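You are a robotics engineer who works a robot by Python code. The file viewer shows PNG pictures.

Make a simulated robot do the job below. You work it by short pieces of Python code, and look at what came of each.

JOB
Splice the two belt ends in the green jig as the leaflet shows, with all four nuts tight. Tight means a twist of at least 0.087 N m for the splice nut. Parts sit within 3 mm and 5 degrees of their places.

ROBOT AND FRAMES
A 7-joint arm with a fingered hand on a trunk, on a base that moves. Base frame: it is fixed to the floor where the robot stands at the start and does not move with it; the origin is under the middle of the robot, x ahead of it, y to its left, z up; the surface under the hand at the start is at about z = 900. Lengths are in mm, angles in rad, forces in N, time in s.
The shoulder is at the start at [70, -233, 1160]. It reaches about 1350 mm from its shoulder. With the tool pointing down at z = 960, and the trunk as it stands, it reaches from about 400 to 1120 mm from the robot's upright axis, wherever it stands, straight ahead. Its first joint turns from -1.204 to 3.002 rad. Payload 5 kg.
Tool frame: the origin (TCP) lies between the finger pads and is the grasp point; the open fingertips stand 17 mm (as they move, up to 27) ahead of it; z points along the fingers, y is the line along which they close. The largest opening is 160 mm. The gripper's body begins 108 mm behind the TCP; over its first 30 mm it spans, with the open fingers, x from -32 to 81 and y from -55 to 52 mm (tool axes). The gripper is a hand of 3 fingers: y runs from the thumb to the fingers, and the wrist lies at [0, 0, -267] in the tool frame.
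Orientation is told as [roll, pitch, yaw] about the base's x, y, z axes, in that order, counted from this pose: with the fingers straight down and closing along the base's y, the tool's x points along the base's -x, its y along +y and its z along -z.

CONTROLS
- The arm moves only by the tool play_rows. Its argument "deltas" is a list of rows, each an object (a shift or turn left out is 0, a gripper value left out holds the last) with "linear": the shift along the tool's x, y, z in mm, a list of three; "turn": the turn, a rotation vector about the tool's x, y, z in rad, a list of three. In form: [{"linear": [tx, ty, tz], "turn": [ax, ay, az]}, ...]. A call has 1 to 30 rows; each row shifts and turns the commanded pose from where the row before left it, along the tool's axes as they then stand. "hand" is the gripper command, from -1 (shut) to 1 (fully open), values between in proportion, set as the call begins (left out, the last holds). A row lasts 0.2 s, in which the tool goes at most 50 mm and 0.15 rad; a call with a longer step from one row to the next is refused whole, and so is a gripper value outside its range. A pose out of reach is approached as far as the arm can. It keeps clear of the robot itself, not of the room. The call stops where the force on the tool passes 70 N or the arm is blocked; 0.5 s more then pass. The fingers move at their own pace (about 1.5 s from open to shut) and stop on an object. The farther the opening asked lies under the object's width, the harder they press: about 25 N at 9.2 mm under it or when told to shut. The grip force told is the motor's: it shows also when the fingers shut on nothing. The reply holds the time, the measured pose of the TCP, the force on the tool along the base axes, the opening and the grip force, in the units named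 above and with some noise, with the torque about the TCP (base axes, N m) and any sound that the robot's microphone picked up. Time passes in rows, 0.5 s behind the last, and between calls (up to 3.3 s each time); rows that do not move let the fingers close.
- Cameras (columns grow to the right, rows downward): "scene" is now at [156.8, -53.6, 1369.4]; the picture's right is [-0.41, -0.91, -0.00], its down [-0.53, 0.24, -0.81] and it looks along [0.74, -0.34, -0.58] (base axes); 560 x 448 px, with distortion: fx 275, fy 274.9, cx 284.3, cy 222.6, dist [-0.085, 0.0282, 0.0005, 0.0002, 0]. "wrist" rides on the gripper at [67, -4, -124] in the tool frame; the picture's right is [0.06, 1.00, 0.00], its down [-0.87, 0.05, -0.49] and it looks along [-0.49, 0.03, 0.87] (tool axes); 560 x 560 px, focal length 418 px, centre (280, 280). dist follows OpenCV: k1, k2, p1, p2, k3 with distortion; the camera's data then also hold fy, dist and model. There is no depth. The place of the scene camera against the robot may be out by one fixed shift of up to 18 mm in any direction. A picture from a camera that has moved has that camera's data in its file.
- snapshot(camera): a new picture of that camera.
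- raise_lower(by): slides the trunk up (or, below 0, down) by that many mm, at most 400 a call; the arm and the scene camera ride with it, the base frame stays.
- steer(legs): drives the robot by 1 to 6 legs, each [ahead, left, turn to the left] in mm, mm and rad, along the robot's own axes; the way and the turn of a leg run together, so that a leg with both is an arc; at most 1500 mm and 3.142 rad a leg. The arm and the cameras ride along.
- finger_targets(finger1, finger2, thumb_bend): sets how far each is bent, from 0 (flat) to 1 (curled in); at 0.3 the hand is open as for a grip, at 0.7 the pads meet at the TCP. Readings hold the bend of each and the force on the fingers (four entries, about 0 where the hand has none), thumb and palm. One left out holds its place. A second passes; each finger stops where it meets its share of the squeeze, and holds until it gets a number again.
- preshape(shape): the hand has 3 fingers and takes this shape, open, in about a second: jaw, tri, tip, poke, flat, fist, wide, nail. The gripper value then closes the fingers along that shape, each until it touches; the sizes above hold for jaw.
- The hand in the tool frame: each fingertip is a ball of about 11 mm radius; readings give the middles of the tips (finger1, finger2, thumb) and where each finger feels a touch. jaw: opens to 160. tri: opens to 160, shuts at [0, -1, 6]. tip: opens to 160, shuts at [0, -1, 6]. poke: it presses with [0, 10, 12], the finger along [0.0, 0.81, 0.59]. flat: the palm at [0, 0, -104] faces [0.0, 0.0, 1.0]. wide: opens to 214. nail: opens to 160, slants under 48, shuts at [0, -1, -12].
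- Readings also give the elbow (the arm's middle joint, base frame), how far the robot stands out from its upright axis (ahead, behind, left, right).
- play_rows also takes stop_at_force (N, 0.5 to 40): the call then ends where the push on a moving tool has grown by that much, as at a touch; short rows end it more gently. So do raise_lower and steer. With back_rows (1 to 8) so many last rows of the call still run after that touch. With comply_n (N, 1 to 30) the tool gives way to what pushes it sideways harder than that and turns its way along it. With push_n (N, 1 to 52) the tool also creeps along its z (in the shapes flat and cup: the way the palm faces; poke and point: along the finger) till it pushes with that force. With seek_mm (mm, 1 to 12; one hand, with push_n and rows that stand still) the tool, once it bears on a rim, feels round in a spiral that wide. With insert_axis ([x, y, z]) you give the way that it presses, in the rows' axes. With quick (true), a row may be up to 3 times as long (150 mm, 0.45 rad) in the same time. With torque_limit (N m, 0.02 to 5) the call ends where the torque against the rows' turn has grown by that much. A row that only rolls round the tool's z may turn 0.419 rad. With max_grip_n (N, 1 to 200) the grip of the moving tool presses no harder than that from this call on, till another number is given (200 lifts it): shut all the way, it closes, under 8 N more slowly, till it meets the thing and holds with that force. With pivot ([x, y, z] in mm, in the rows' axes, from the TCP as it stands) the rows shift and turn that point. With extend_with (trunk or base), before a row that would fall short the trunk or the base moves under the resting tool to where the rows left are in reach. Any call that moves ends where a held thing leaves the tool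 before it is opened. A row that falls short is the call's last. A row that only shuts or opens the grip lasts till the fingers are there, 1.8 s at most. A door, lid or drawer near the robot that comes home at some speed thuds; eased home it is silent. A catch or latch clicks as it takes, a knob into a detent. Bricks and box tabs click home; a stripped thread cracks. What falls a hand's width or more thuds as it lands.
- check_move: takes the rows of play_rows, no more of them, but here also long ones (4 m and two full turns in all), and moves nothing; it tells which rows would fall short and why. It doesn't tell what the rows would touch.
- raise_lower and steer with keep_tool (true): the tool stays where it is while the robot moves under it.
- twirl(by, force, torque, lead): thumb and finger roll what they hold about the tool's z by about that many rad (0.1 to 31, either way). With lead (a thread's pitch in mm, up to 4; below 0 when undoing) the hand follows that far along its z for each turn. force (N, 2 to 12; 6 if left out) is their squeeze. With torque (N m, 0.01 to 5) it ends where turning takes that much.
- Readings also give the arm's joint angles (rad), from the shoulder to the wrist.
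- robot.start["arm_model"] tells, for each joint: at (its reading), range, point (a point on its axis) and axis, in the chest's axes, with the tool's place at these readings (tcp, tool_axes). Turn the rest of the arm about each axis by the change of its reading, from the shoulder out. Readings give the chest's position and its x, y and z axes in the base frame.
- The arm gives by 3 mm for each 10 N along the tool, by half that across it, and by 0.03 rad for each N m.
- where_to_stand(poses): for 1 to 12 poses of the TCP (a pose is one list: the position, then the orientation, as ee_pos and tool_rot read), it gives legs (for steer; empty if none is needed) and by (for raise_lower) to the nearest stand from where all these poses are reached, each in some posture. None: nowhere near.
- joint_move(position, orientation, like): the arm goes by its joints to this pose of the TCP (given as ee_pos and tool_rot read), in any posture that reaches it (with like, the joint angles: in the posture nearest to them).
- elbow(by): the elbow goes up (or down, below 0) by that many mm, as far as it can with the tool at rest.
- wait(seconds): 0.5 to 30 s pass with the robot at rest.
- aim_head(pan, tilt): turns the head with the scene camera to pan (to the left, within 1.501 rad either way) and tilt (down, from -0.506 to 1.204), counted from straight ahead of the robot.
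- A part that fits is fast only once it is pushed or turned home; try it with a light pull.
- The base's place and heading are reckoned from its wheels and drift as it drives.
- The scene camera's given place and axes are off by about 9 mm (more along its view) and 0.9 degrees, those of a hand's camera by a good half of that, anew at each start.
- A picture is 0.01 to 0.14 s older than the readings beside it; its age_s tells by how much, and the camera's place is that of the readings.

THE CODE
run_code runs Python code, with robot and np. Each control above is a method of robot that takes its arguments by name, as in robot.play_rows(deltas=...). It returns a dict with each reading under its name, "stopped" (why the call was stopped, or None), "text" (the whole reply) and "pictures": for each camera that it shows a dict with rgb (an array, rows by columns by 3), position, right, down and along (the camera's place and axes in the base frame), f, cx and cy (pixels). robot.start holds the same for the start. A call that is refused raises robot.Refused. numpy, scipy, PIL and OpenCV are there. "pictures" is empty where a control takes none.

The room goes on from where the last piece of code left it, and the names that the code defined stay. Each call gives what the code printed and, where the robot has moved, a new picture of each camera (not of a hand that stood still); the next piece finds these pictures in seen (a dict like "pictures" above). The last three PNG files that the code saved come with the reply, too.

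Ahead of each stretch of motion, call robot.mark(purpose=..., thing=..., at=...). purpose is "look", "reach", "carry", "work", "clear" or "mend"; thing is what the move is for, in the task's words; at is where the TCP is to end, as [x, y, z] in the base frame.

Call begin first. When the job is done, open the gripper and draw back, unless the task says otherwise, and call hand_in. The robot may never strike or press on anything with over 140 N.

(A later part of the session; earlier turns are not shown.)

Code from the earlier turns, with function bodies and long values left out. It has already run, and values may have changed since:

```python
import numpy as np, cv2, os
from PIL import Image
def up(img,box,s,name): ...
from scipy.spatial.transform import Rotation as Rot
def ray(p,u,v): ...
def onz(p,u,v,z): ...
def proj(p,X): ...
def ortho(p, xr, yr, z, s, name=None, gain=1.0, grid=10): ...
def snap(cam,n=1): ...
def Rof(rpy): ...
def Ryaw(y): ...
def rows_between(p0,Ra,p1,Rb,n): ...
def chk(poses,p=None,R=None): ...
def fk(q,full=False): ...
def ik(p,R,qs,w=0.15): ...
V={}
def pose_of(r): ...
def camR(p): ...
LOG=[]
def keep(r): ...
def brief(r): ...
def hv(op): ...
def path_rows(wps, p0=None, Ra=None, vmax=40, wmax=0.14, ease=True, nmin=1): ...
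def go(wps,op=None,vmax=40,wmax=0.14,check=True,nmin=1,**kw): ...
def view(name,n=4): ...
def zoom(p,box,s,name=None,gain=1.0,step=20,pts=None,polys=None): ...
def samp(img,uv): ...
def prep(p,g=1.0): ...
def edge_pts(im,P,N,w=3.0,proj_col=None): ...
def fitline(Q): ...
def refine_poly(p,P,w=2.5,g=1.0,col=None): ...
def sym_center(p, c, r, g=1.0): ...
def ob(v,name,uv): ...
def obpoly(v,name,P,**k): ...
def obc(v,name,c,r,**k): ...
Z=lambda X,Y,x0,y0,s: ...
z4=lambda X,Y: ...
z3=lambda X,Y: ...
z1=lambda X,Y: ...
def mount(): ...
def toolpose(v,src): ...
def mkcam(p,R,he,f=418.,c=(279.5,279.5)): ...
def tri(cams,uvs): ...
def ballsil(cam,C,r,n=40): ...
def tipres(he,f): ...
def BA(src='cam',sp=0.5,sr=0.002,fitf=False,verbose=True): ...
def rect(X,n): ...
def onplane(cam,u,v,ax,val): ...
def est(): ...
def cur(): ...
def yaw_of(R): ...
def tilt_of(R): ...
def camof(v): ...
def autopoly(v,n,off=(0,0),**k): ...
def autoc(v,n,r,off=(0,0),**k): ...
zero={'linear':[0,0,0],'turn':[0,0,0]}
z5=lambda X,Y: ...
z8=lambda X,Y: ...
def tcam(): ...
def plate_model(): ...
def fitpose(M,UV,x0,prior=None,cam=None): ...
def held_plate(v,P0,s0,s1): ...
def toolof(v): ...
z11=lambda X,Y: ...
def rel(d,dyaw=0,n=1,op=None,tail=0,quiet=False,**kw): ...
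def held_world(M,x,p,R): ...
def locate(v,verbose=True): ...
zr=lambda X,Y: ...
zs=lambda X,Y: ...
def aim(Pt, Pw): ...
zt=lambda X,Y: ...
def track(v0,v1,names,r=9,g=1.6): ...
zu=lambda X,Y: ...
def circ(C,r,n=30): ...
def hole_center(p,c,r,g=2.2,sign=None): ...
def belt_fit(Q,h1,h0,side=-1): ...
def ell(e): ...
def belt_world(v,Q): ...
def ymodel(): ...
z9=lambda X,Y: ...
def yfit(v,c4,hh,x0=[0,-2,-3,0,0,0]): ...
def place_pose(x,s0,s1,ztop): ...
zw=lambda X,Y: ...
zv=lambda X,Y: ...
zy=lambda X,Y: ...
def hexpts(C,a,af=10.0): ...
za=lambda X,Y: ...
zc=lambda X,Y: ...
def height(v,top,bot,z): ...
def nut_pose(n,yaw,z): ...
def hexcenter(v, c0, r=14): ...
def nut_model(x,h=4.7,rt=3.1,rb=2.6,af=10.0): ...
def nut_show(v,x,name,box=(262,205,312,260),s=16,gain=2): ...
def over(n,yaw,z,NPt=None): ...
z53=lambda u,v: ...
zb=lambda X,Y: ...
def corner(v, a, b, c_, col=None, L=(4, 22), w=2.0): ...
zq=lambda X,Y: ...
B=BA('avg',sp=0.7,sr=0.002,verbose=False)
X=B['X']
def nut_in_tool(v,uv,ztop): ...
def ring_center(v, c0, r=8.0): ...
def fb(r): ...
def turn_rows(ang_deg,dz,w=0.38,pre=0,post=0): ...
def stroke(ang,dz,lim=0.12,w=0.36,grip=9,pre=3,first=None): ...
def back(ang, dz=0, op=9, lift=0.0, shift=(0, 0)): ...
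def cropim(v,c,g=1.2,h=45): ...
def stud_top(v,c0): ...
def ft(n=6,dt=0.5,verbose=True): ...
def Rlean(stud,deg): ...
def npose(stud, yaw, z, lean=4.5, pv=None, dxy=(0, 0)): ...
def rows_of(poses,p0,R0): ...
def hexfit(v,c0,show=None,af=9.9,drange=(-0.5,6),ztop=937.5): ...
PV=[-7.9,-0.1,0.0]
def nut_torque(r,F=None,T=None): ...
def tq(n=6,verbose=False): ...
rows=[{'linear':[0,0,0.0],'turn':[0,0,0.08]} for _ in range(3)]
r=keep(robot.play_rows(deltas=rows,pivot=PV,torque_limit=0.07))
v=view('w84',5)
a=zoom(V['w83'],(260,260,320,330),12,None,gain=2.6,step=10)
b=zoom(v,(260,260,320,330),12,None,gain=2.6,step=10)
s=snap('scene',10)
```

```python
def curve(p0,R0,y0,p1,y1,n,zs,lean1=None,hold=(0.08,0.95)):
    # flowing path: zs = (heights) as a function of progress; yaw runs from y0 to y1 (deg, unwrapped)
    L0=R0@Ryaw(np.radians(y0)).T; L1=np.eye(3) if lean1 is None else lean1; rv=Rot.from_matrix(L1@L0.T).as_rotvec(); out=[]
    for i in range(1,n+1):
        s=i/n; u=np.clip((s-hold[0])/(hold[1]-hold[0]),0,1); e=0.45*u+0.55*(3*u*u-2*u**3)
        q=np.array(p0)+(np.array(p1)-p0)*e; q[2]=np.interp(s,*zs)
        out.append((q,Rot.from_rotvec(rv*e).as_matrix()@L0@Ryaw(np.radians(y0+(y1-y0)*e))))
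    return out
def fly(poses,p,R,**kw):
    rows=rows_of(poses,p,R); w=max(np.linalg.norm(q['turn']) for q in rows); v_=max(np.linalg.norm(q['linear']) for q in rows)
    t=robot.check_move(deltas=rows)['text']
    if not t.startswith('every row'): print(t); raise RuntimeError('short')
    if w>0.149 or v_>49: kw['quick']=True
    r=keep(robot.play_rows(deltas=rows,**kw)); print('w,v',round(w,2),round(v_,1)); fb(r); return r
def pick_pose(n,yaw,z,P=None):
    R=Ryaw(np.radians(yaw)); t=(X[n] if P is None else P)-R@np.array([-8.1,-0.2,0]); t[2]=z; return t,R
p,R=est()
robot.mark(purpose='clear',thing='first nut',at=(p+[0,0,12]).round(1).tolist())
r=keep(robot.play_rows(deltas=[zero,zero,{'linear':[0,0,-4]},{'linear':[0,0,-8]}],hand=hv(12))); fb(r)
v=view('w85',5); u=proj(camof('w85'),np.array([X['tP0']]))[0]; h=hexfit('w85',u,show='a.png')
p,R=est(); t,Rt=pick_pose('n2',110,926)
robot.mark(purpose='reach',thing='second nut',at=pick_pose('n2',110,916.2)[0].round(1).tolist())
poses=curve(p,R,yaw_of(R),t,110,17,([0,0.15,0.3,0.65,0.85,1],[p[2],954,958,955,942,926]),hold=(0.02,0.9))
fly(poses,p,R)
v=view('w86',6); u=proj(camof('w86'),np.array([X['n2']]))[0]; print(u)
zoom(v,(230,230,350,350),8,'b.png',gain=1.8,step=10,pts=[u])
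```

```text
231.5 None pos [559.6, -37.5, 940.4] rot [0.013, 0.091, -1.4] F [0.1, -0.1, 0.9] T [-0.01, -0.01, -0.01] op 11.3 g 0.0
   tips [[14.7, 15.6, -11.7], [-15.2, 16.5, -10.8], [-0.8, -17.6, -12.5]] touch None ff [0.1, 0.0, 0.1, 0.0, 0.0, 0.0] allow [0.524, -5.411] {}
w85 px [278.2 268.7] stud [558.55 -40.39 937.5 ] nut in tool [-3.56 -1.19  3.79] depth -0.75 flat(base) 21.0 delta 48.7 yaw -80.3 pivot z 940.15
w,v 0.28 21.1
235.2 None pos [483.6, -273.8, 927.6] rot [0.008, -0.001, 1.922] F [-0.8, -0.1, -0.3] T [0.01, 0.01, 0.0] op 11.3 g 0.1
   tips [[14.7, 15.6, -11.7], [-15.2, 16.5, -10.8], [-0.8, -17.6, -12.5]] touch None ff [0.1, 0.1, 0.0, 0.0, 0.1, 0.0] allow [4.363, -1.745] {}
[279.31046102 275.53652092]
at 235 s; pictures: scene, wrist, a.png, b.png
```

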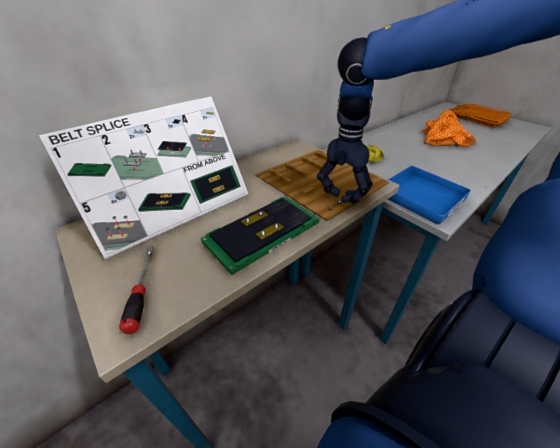

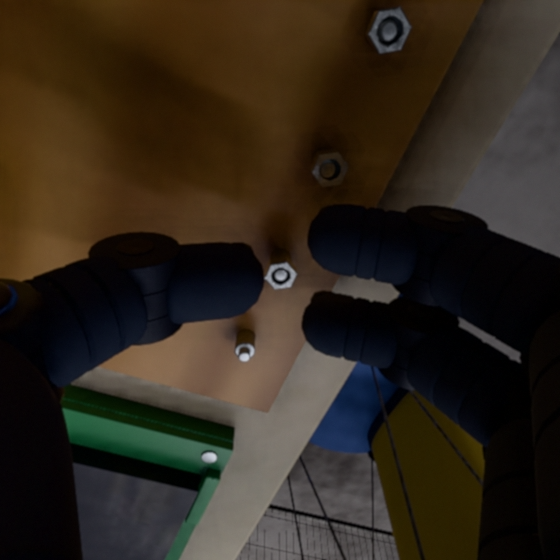

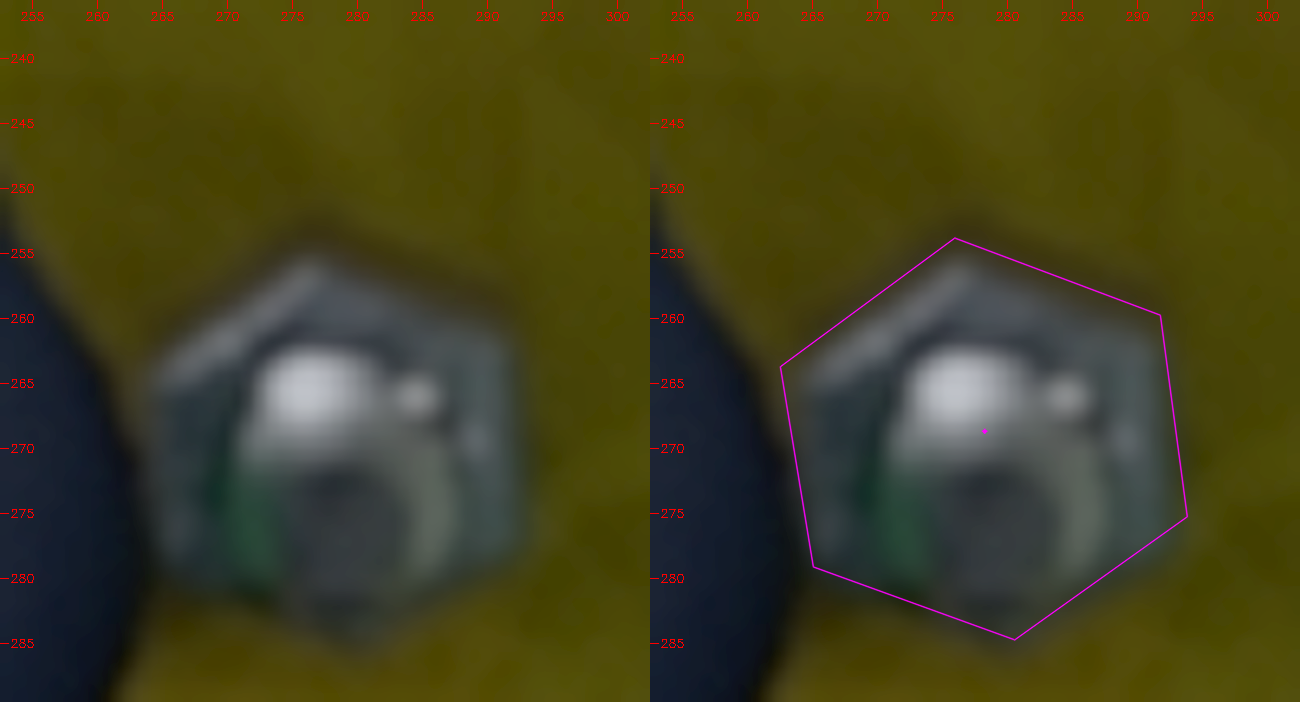

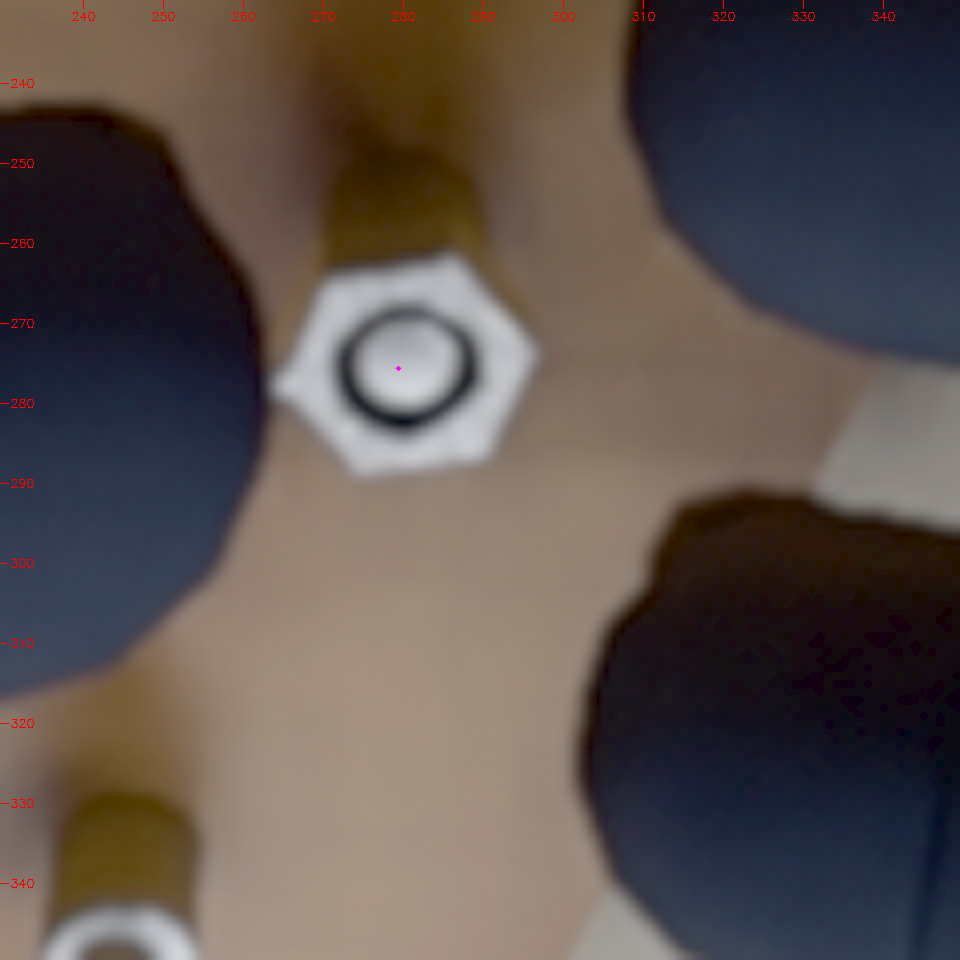

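```python
def hex_top(v,c0,ztop,af=9.9,R_=None):
    # centre and turn of a nut's top face at a known height
    p,R=toolpose(V[v],'avg'); cam=mkcam(p,R,B['he'],B['f']); S=cropim(v,c0,h=40); t=np.linspace(0.15,0.85,7)[None,:,None]
    def score(q):
        U=proj(cam,hexpts(onz(cam,q[0],q[1],ztop),q[2],af))
        D=np.roll(U,-1,0)-U; nn=np.stack([D[:,1],-D[:,0]],1); nn/=np.linalg.norm(nn,axis=1)[:,None]; Q=U[:,None]+t*D[:,None]; nn=nn[:,None]
        s=S(np.stack([Q-0.7*nn,Q+0.7*nn,Q-2*nn,Q+2*nn]))[...,2]
        return -(np.abs(s[0]-s[1])/(np.abs(s[2]-s[3])+15)).mean()
    from scipy.optimize import minimize
    b=min((score([c0[0]+dx,c0[1]+dy,a]),c0[0]+dx,c0[1]+dy,a) for dx in(-1,0,1) for dy in(-1,0,1) for a in range(0,60,5))
    q=minimize(score,b[1:],method='Nelder-Mead',options=dict(initial_simplex=np.array(b[1:])+np.vstack([np.zeros(3),np.diag([.5,.5,2])]),xatol=0.02,fatol=1e-4)).x
    P=onz(cam,q[0],q[1],ztop); yw=yaw_of(R)
    print(v,'px',q[:2].round(1),'P',P.round(2),'in tool',(R.T@(P-p)).round(2),'flat',round(q[2]%60,1),'delta',round(((yw+180-q[2])-30+10)%60-10,1))
    return q[:2],P,q[2]
c2,P2,a2=hex_top('w86',(280.4,275.6),919.7)
c4,_,_=hex_top('w86',(389,41),919.7) if False else (None,None,None)
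zoom(V['w86'],(360,5,420,60),10,'a.png',gain=1.5,step=10,pts=proj(camof('w86'),np.array([X['n4']])))
zoom(V['w86'],(300,140,360,195),10,'b.png',gain=2.5,step=10,pts=proj(camof('w86'),np.array([X['n3']])))
zoom(V['w86'],(180,320,280,480),5,'c.png',gain=1.2,step=10,pts=proj(camof('w86'),np.array([X['n1'],B['X']['j1']])))
print(est()[0],toolpose(V['w86'],'cam')[0],toolpose(V['w86'],'ee')[0])
```

```text
w86 px [280.6 275.7] P [ 481.25 -265.67  919.7 ] in tool [-8.71 -0.02  7.78] flat 3.1 delta 17.0
[ 484.27263747 -273.83704113  927.4812645 ] [ 484.94527494 -273.87408227  927.362529  ] [ 483.6 -273.8  927.6]
at 235 s; pictures: a.png, b.png, c.png
```

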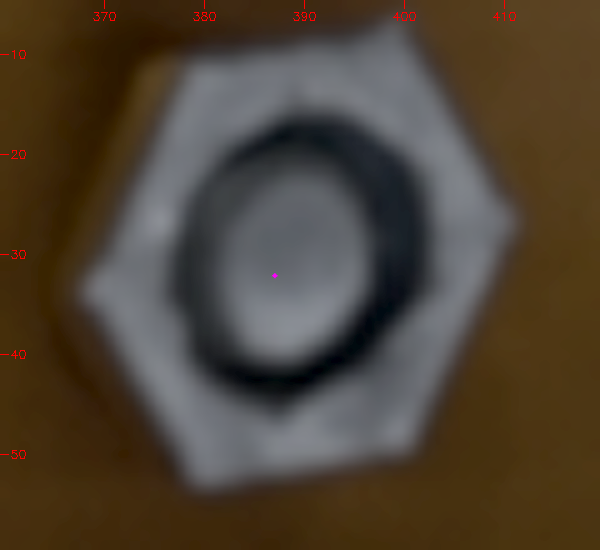

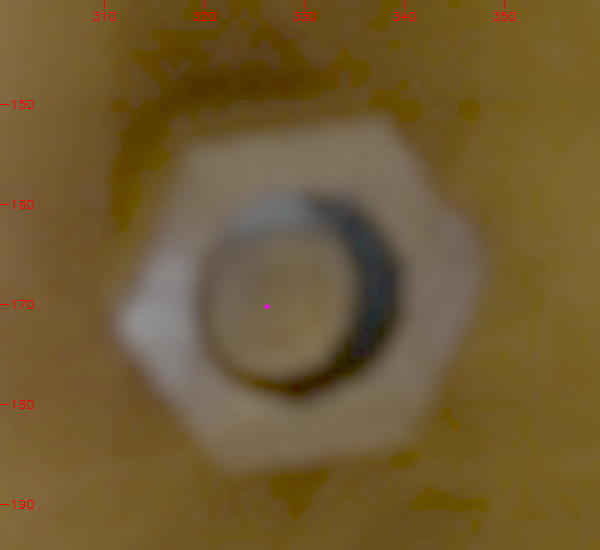

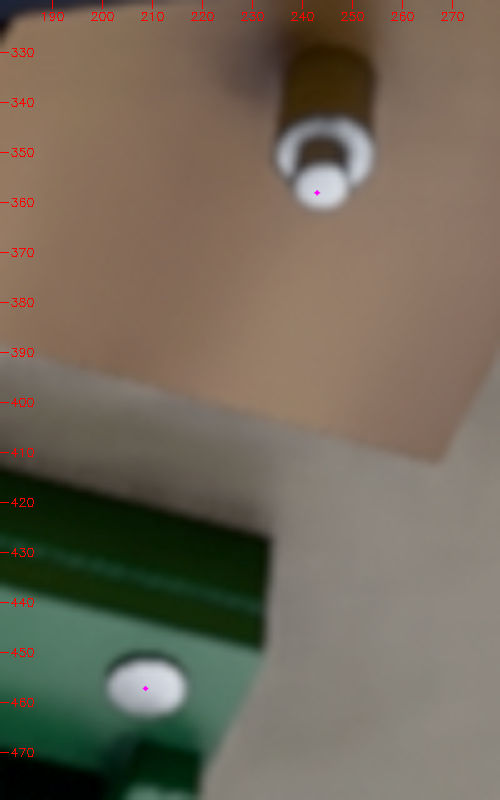

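```python
p,R=est(); t,Rt=pick_pose('n2',110,916.2,P2)
poses=[(p+(t-p)*np.array([min(1,s*1.5),min(1,s*1.5),s]),Rt) for s in (0.3,0.62,0.87,1.0)]
fly(poses,p,R,stop_at_force=4)
v=view('w87',5); u=proj(camof('w87'),np.array([P2]))[0]
c,P,a=hex_top('w87',u,919.7)
zoom(v,(230,230,350,350),8,'b.png',gain=1.8,step=10,pts=[c])
```

```text
w,v 0.01 3.6
236.5 None pos [484.7, -273.3, 915.7] rot [-0.007, 0.004, 1.924] F [-0.5, 0.2, 0.3] T [0.0, -0.03, -0.01] op 11.3 g 0.1
   tips [[14.7, 15.6, -11.7], [-15.2, 16.5, -10.8], [-0.8, -17.6, -12.5]] touch None ff [0.1, 0.0, 0.0, 0.1, 0.0, 0.0] allow [4.363, -1.745] {}
w87 px [282.  291.4] P [ 481.41 -265.02  919.7 ] in tool [-8.11  0.35 -4.17] flat 2.1 delta 18.0
at 237 s; pictures: scene, wrist, b.png
```

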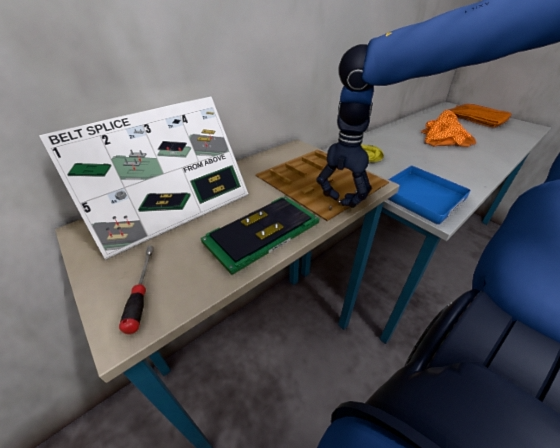

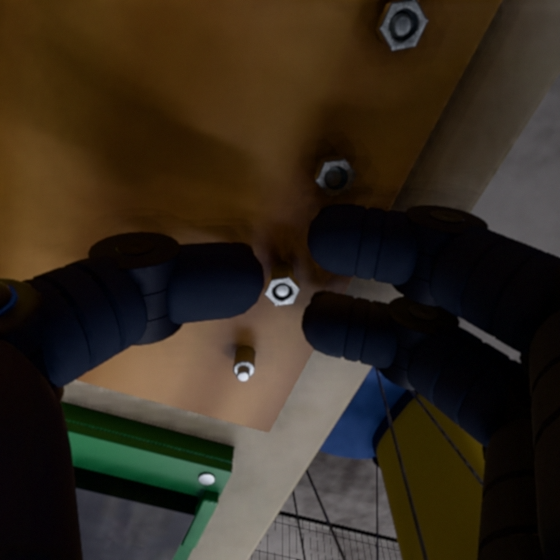

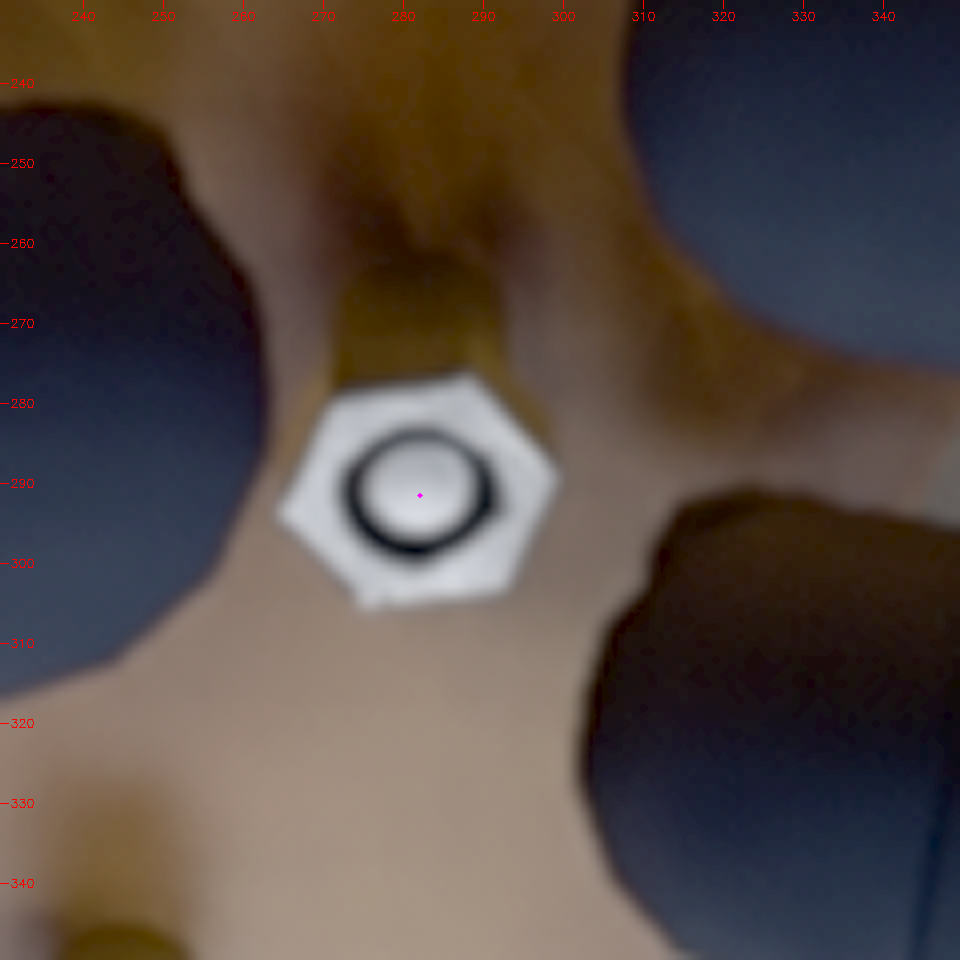

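```python
r=keep(robot.play_rows(deltas=[zero,zero,zero],hand=-1,max_grip_n=9)); fb(r)
v=view('w88',6)
a=zoom(V['w87'],(255,260,315,320),13,None,gain=1.8,step=10); b=zoom(v,(255,260,315,320),13,None,gain=1.8,step=10)
Image.fromarray(np.hstack([a,b])).save('a.png')
```

```text
237.9 None pos [486.2, -273.6, 915.5] rot [-0.007, 0.002, 1.924] F [0.8, 0.7, 2.2] T [0.03, 0.03, 0.01] op 0.2 g 9.1
   tips [[15.8, 5.1, -13.8], [-15.3, 12.8, -10.9], [-0.4, -11.6, -12.8]] touch [None, [-8.5, 6.3, -1.1], [-6.3, -4.4, -2.1]] ff [0.0, 6.2, 0.0, 0.1, 6.9, 0.0] allow [4.363, -1.745] {}
at 238 s; pictures: scene, wrist, a.png
```

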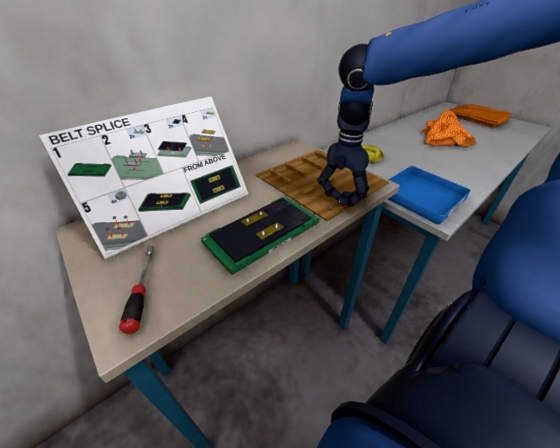

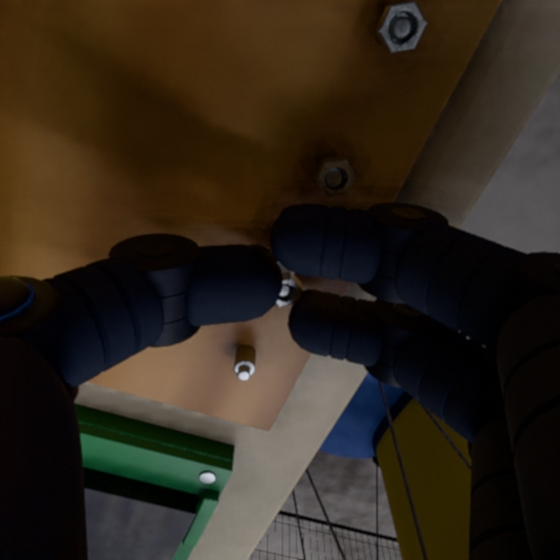

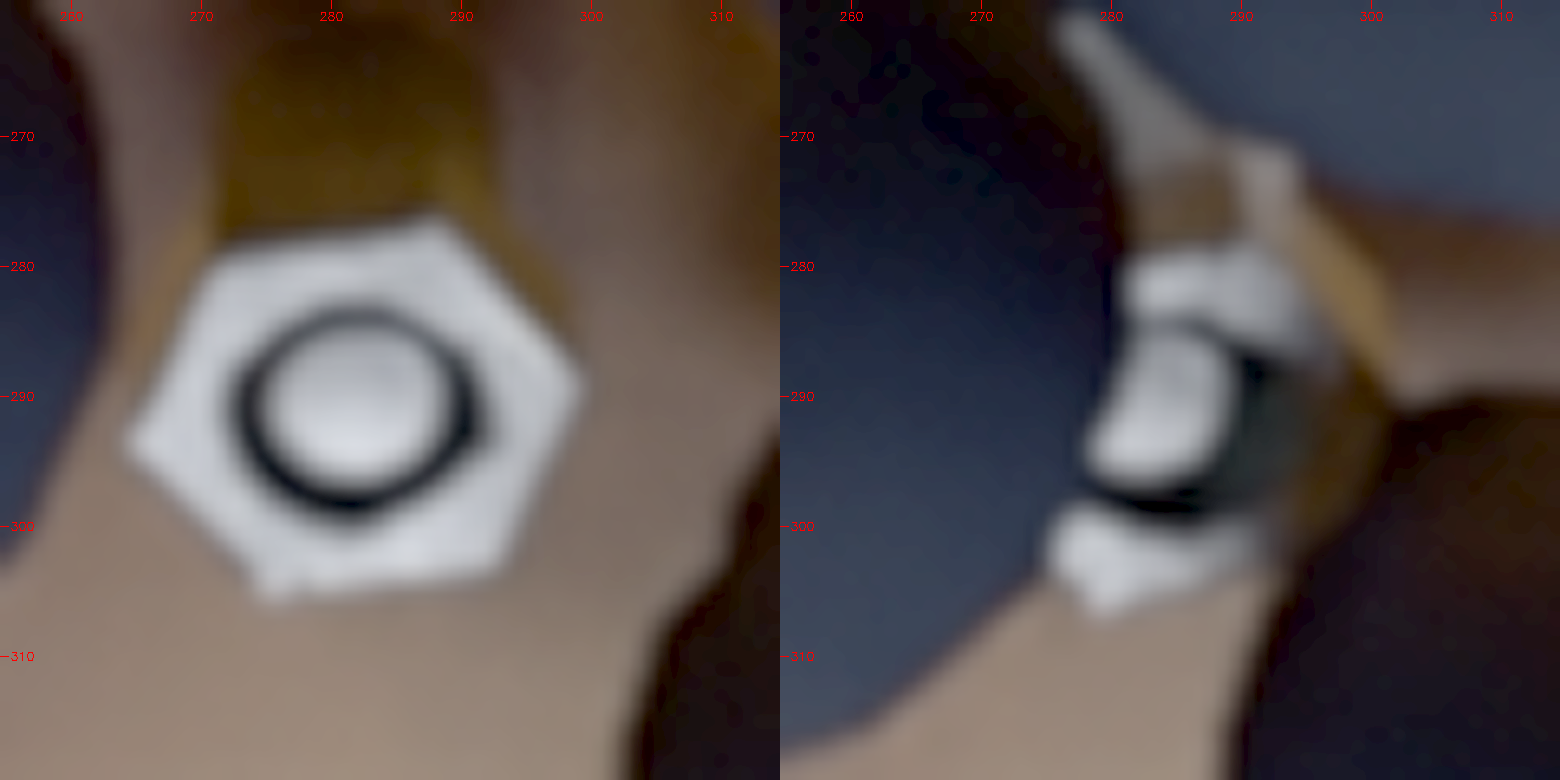

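```python
robot.mark(purpose='carry',thing='second nut',at=npose('tP1',220,933,lean=0)[0].round(1).tolist())
r=keep(robot.play_rows(deltas=[{'linear':[0,0.2,-1.5]},{'linear':[0,0,-2.5]},{'linear':[0,0,-3]},{'linear':[0,0,-5]}])); fb(r)
v=view('w89',8)
a=zoom(V['w88'],(255,260,315,320),13,None,gain=1.8,step=10); b=zoom(v,(255,260,315,320),13,None,gain=1.8,step=10)
Image.fromarray(np.hstack([a,b])).save('a.png')
```

```text
239.1 None pos [484.0, -275.4, 926.3] rot [-0.007, 0.004, 1.924] F [1.1, -0.3, -0.2] T [0.04, 0.01, 0.02] op 0.2 g 9.1
   tips [[15.8, 5.1, -13.8], [-14.9, 13.5, -11.0], [-0.4, -11.6, -12.8]] touch [None, [-9.5, 4.9, -0.9], [-6.7, -4.0, -2.1]] ff [0.0, 6.5, 0.0, 0.0, 6.2, 0.0] allow [4.363, -1.745] {}
at 239 s; pictures: scene, wrist, a.png
```

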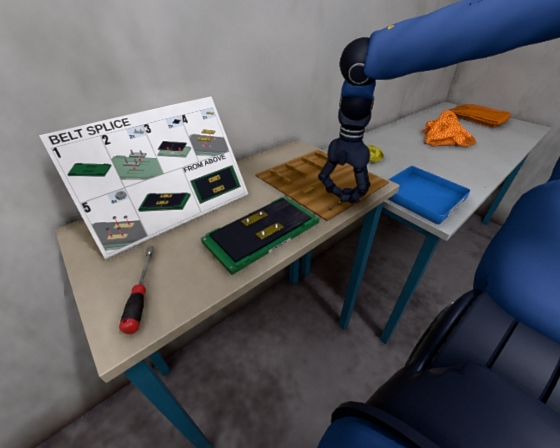

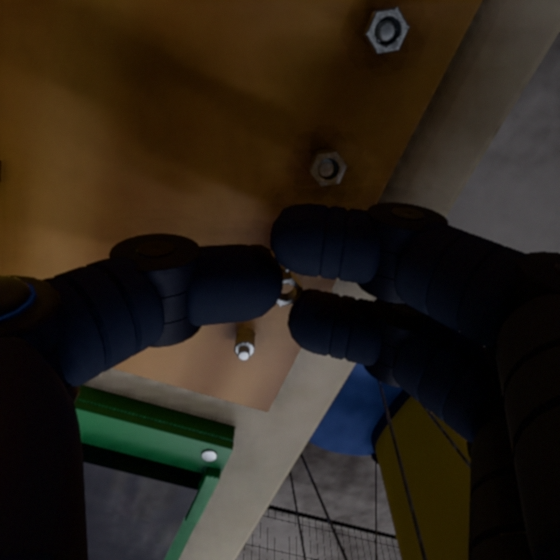

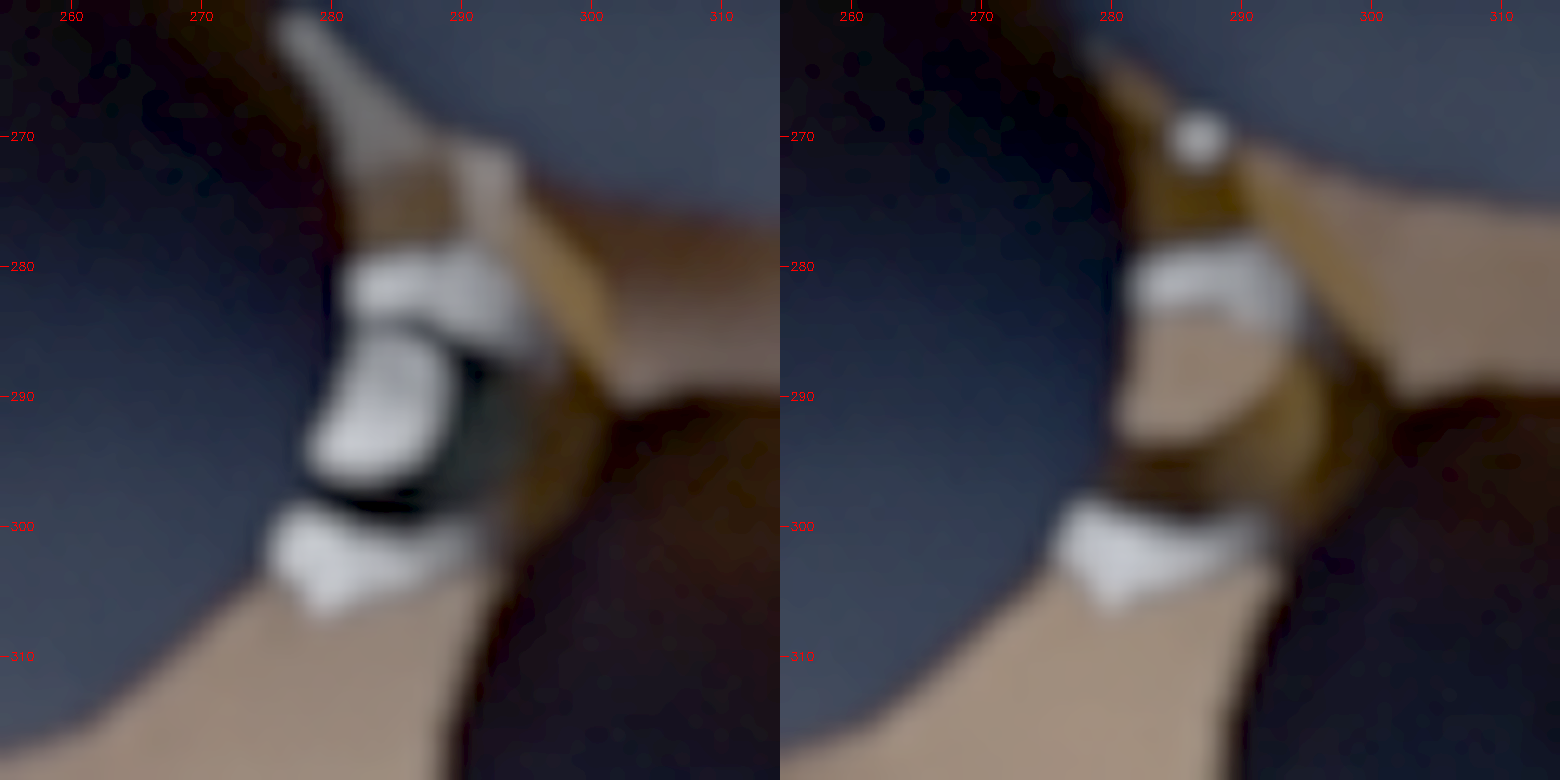

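```python
c2n=onplane(tcam(),285.5,291.6,2,-4.0); print(c2n)
p,R=est(); t,Rt=npose('tP1',225,942,lean=0,pv=[c2n[0],c2n[1],0])
poses=curve(p,R,yaw_of(R),t,225,17,([0,0.12,0.3,0.7,0.88,1],[p[2],940,954,955,948,942]),hold=(0.03,0.92))
fly(poses,p,R)
v=view('w90',8); c=camof('w90')
names=[n for n in B['X'] if n[0] in 'UWtj']
zoom(v,(0,0,560,560),2,'a.png',gain=1.5,step=40,pts=proj(c,np.array([B['X'][n] for n in names])))
a=zoom(V['w89'],(255,260,315,320),13,None,gain=1.8,step=10); b=zoom(v,(255,260,315,320),13,None,gain=1.8,step=10,pts=proj(c,np.array([X['tP1']])))
Image.fromarray(np.hstack([a,b])).save('b.png')
```

```text
[-8.20706254  1.51915532 -4.        ]
w,v 0.17 24.4
242.8 None pos [562.1, 5.8, 943.8] rot [-0.003, 0.006, -2.36] F [-0.3, 0.4, 0.0] T [0.01, 0.01, -0.02] op 0.2 g 9.0
   tips [[15.8, 5.1, -13.8], [-14.5, 11.9, -10.3], [-0.4, -11.6, -12.8]] touch [None, [-9.0, 5.1, -0.7], [-7.2, -4.6, -1.7]] ff [0.0, 6.7, 0.0, 0.0, 6.7, 0.1] allow [5.76, -0.175] {}
at 243 s; pictures: scene, wrist, a.png, b.png
```

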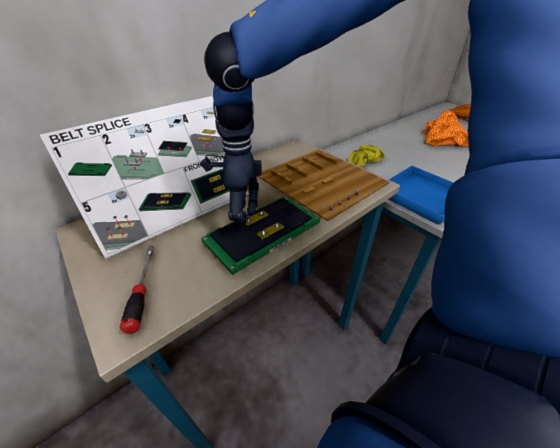

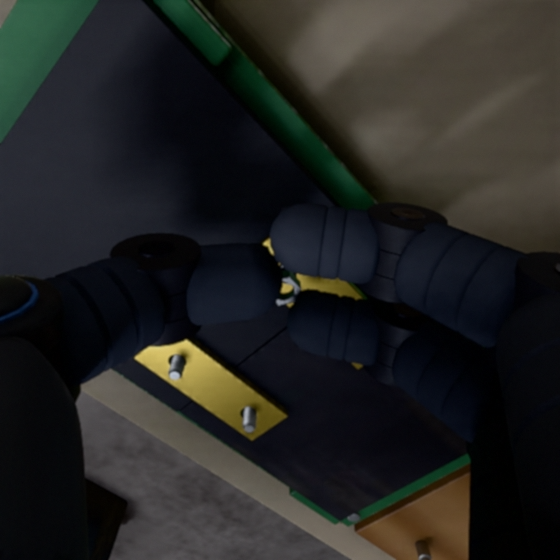

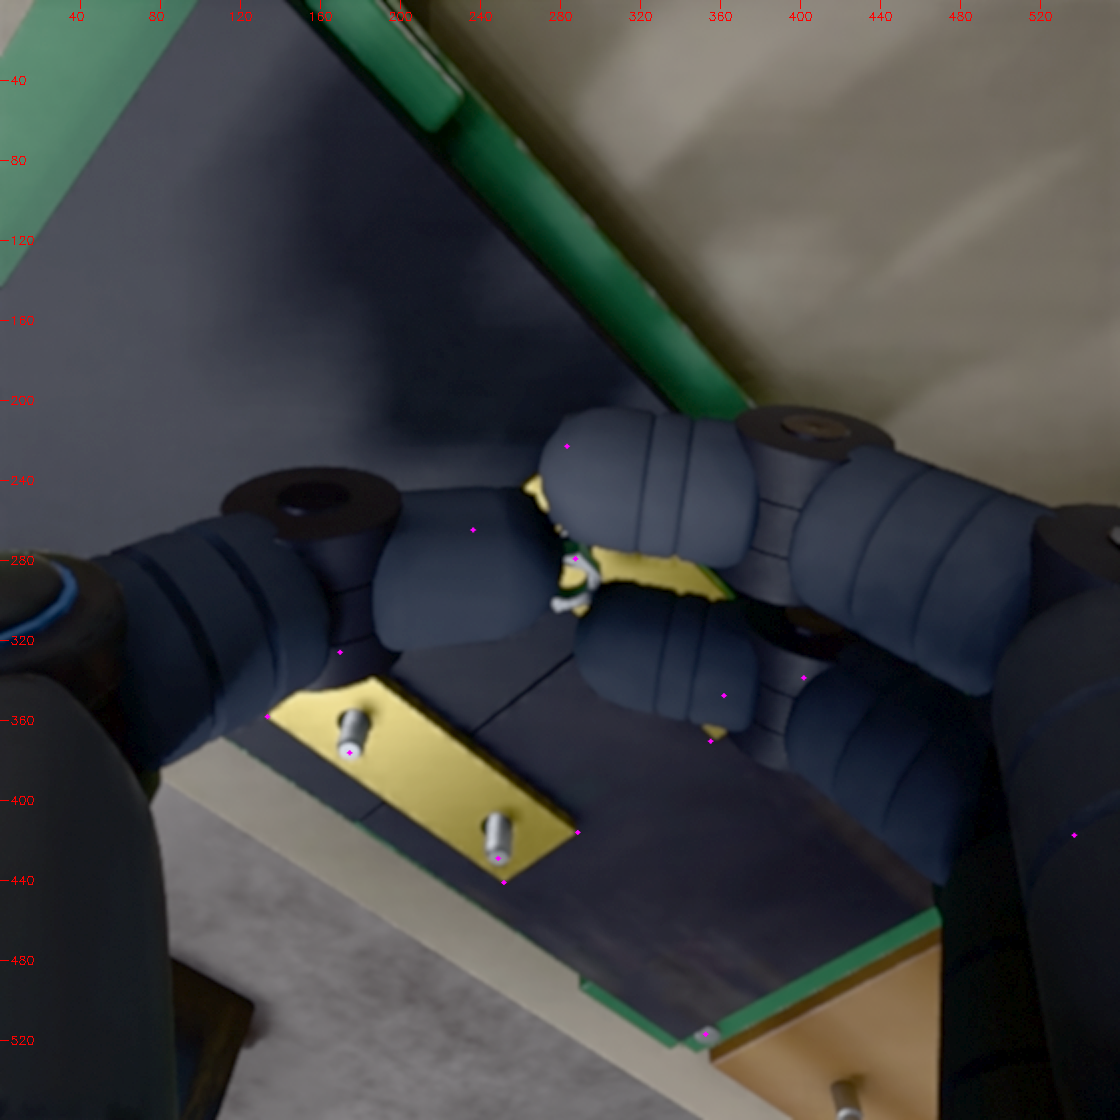

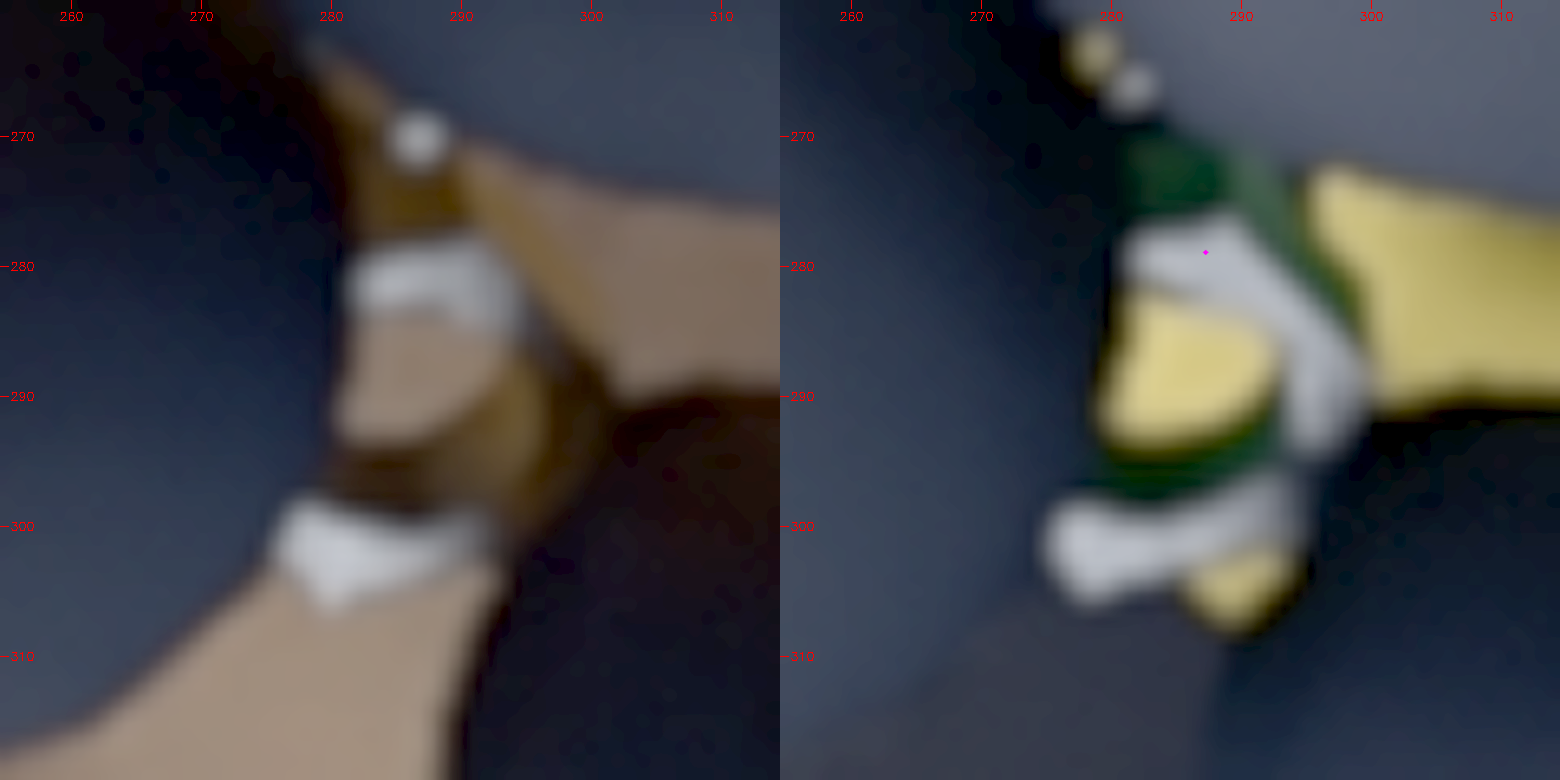

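```python
def marks(v,names,name,s=2):
    c=camof(v); U=proj(c,np.array([B['X'][n] for n in names])); tiles=[]
    for n,u in zip(names,U):
        x0,y0=int(round(u[0]))-14,int(round(u[1]))-14
        if x0<0 or y0<0 or x0>531 or y0>531: continue
        t=zoom(V[v],(x0,y0,x0+28,y0+28),9,None,gain=1.5,step=5,pts=[u]); cv2.putText(t,v+' '+n,(5,245),0,0.6,(0,255,255),2); tiles.append(t)
    return tiles
def sheet(tiles,name,w=6):
    while len(tiles)%w: tiles.append(np.zeros_like(tiles[0]))
    Image.fromarray(np.vstack([np.hstack(tiles[i:i+w]) for i in range(0,len(tiles),w)])).save(name)
sheet(marks('w90',['W0','W1','W2','tQ0','tQ1','j1'],0)+marks('w84',['tP1','U2','U3','tQ1','W2','W3','j0'],0)+marks('w83',['tP1','tQ1','tQ0','W0','W1','W3','j0'],0),'a.png',w=7)
zoom(V['w85'],(0,0,560,560),2,'b.png',gain=1.5,step=40)
```

```text
at 243 s; pictures: a.png, b.png
```

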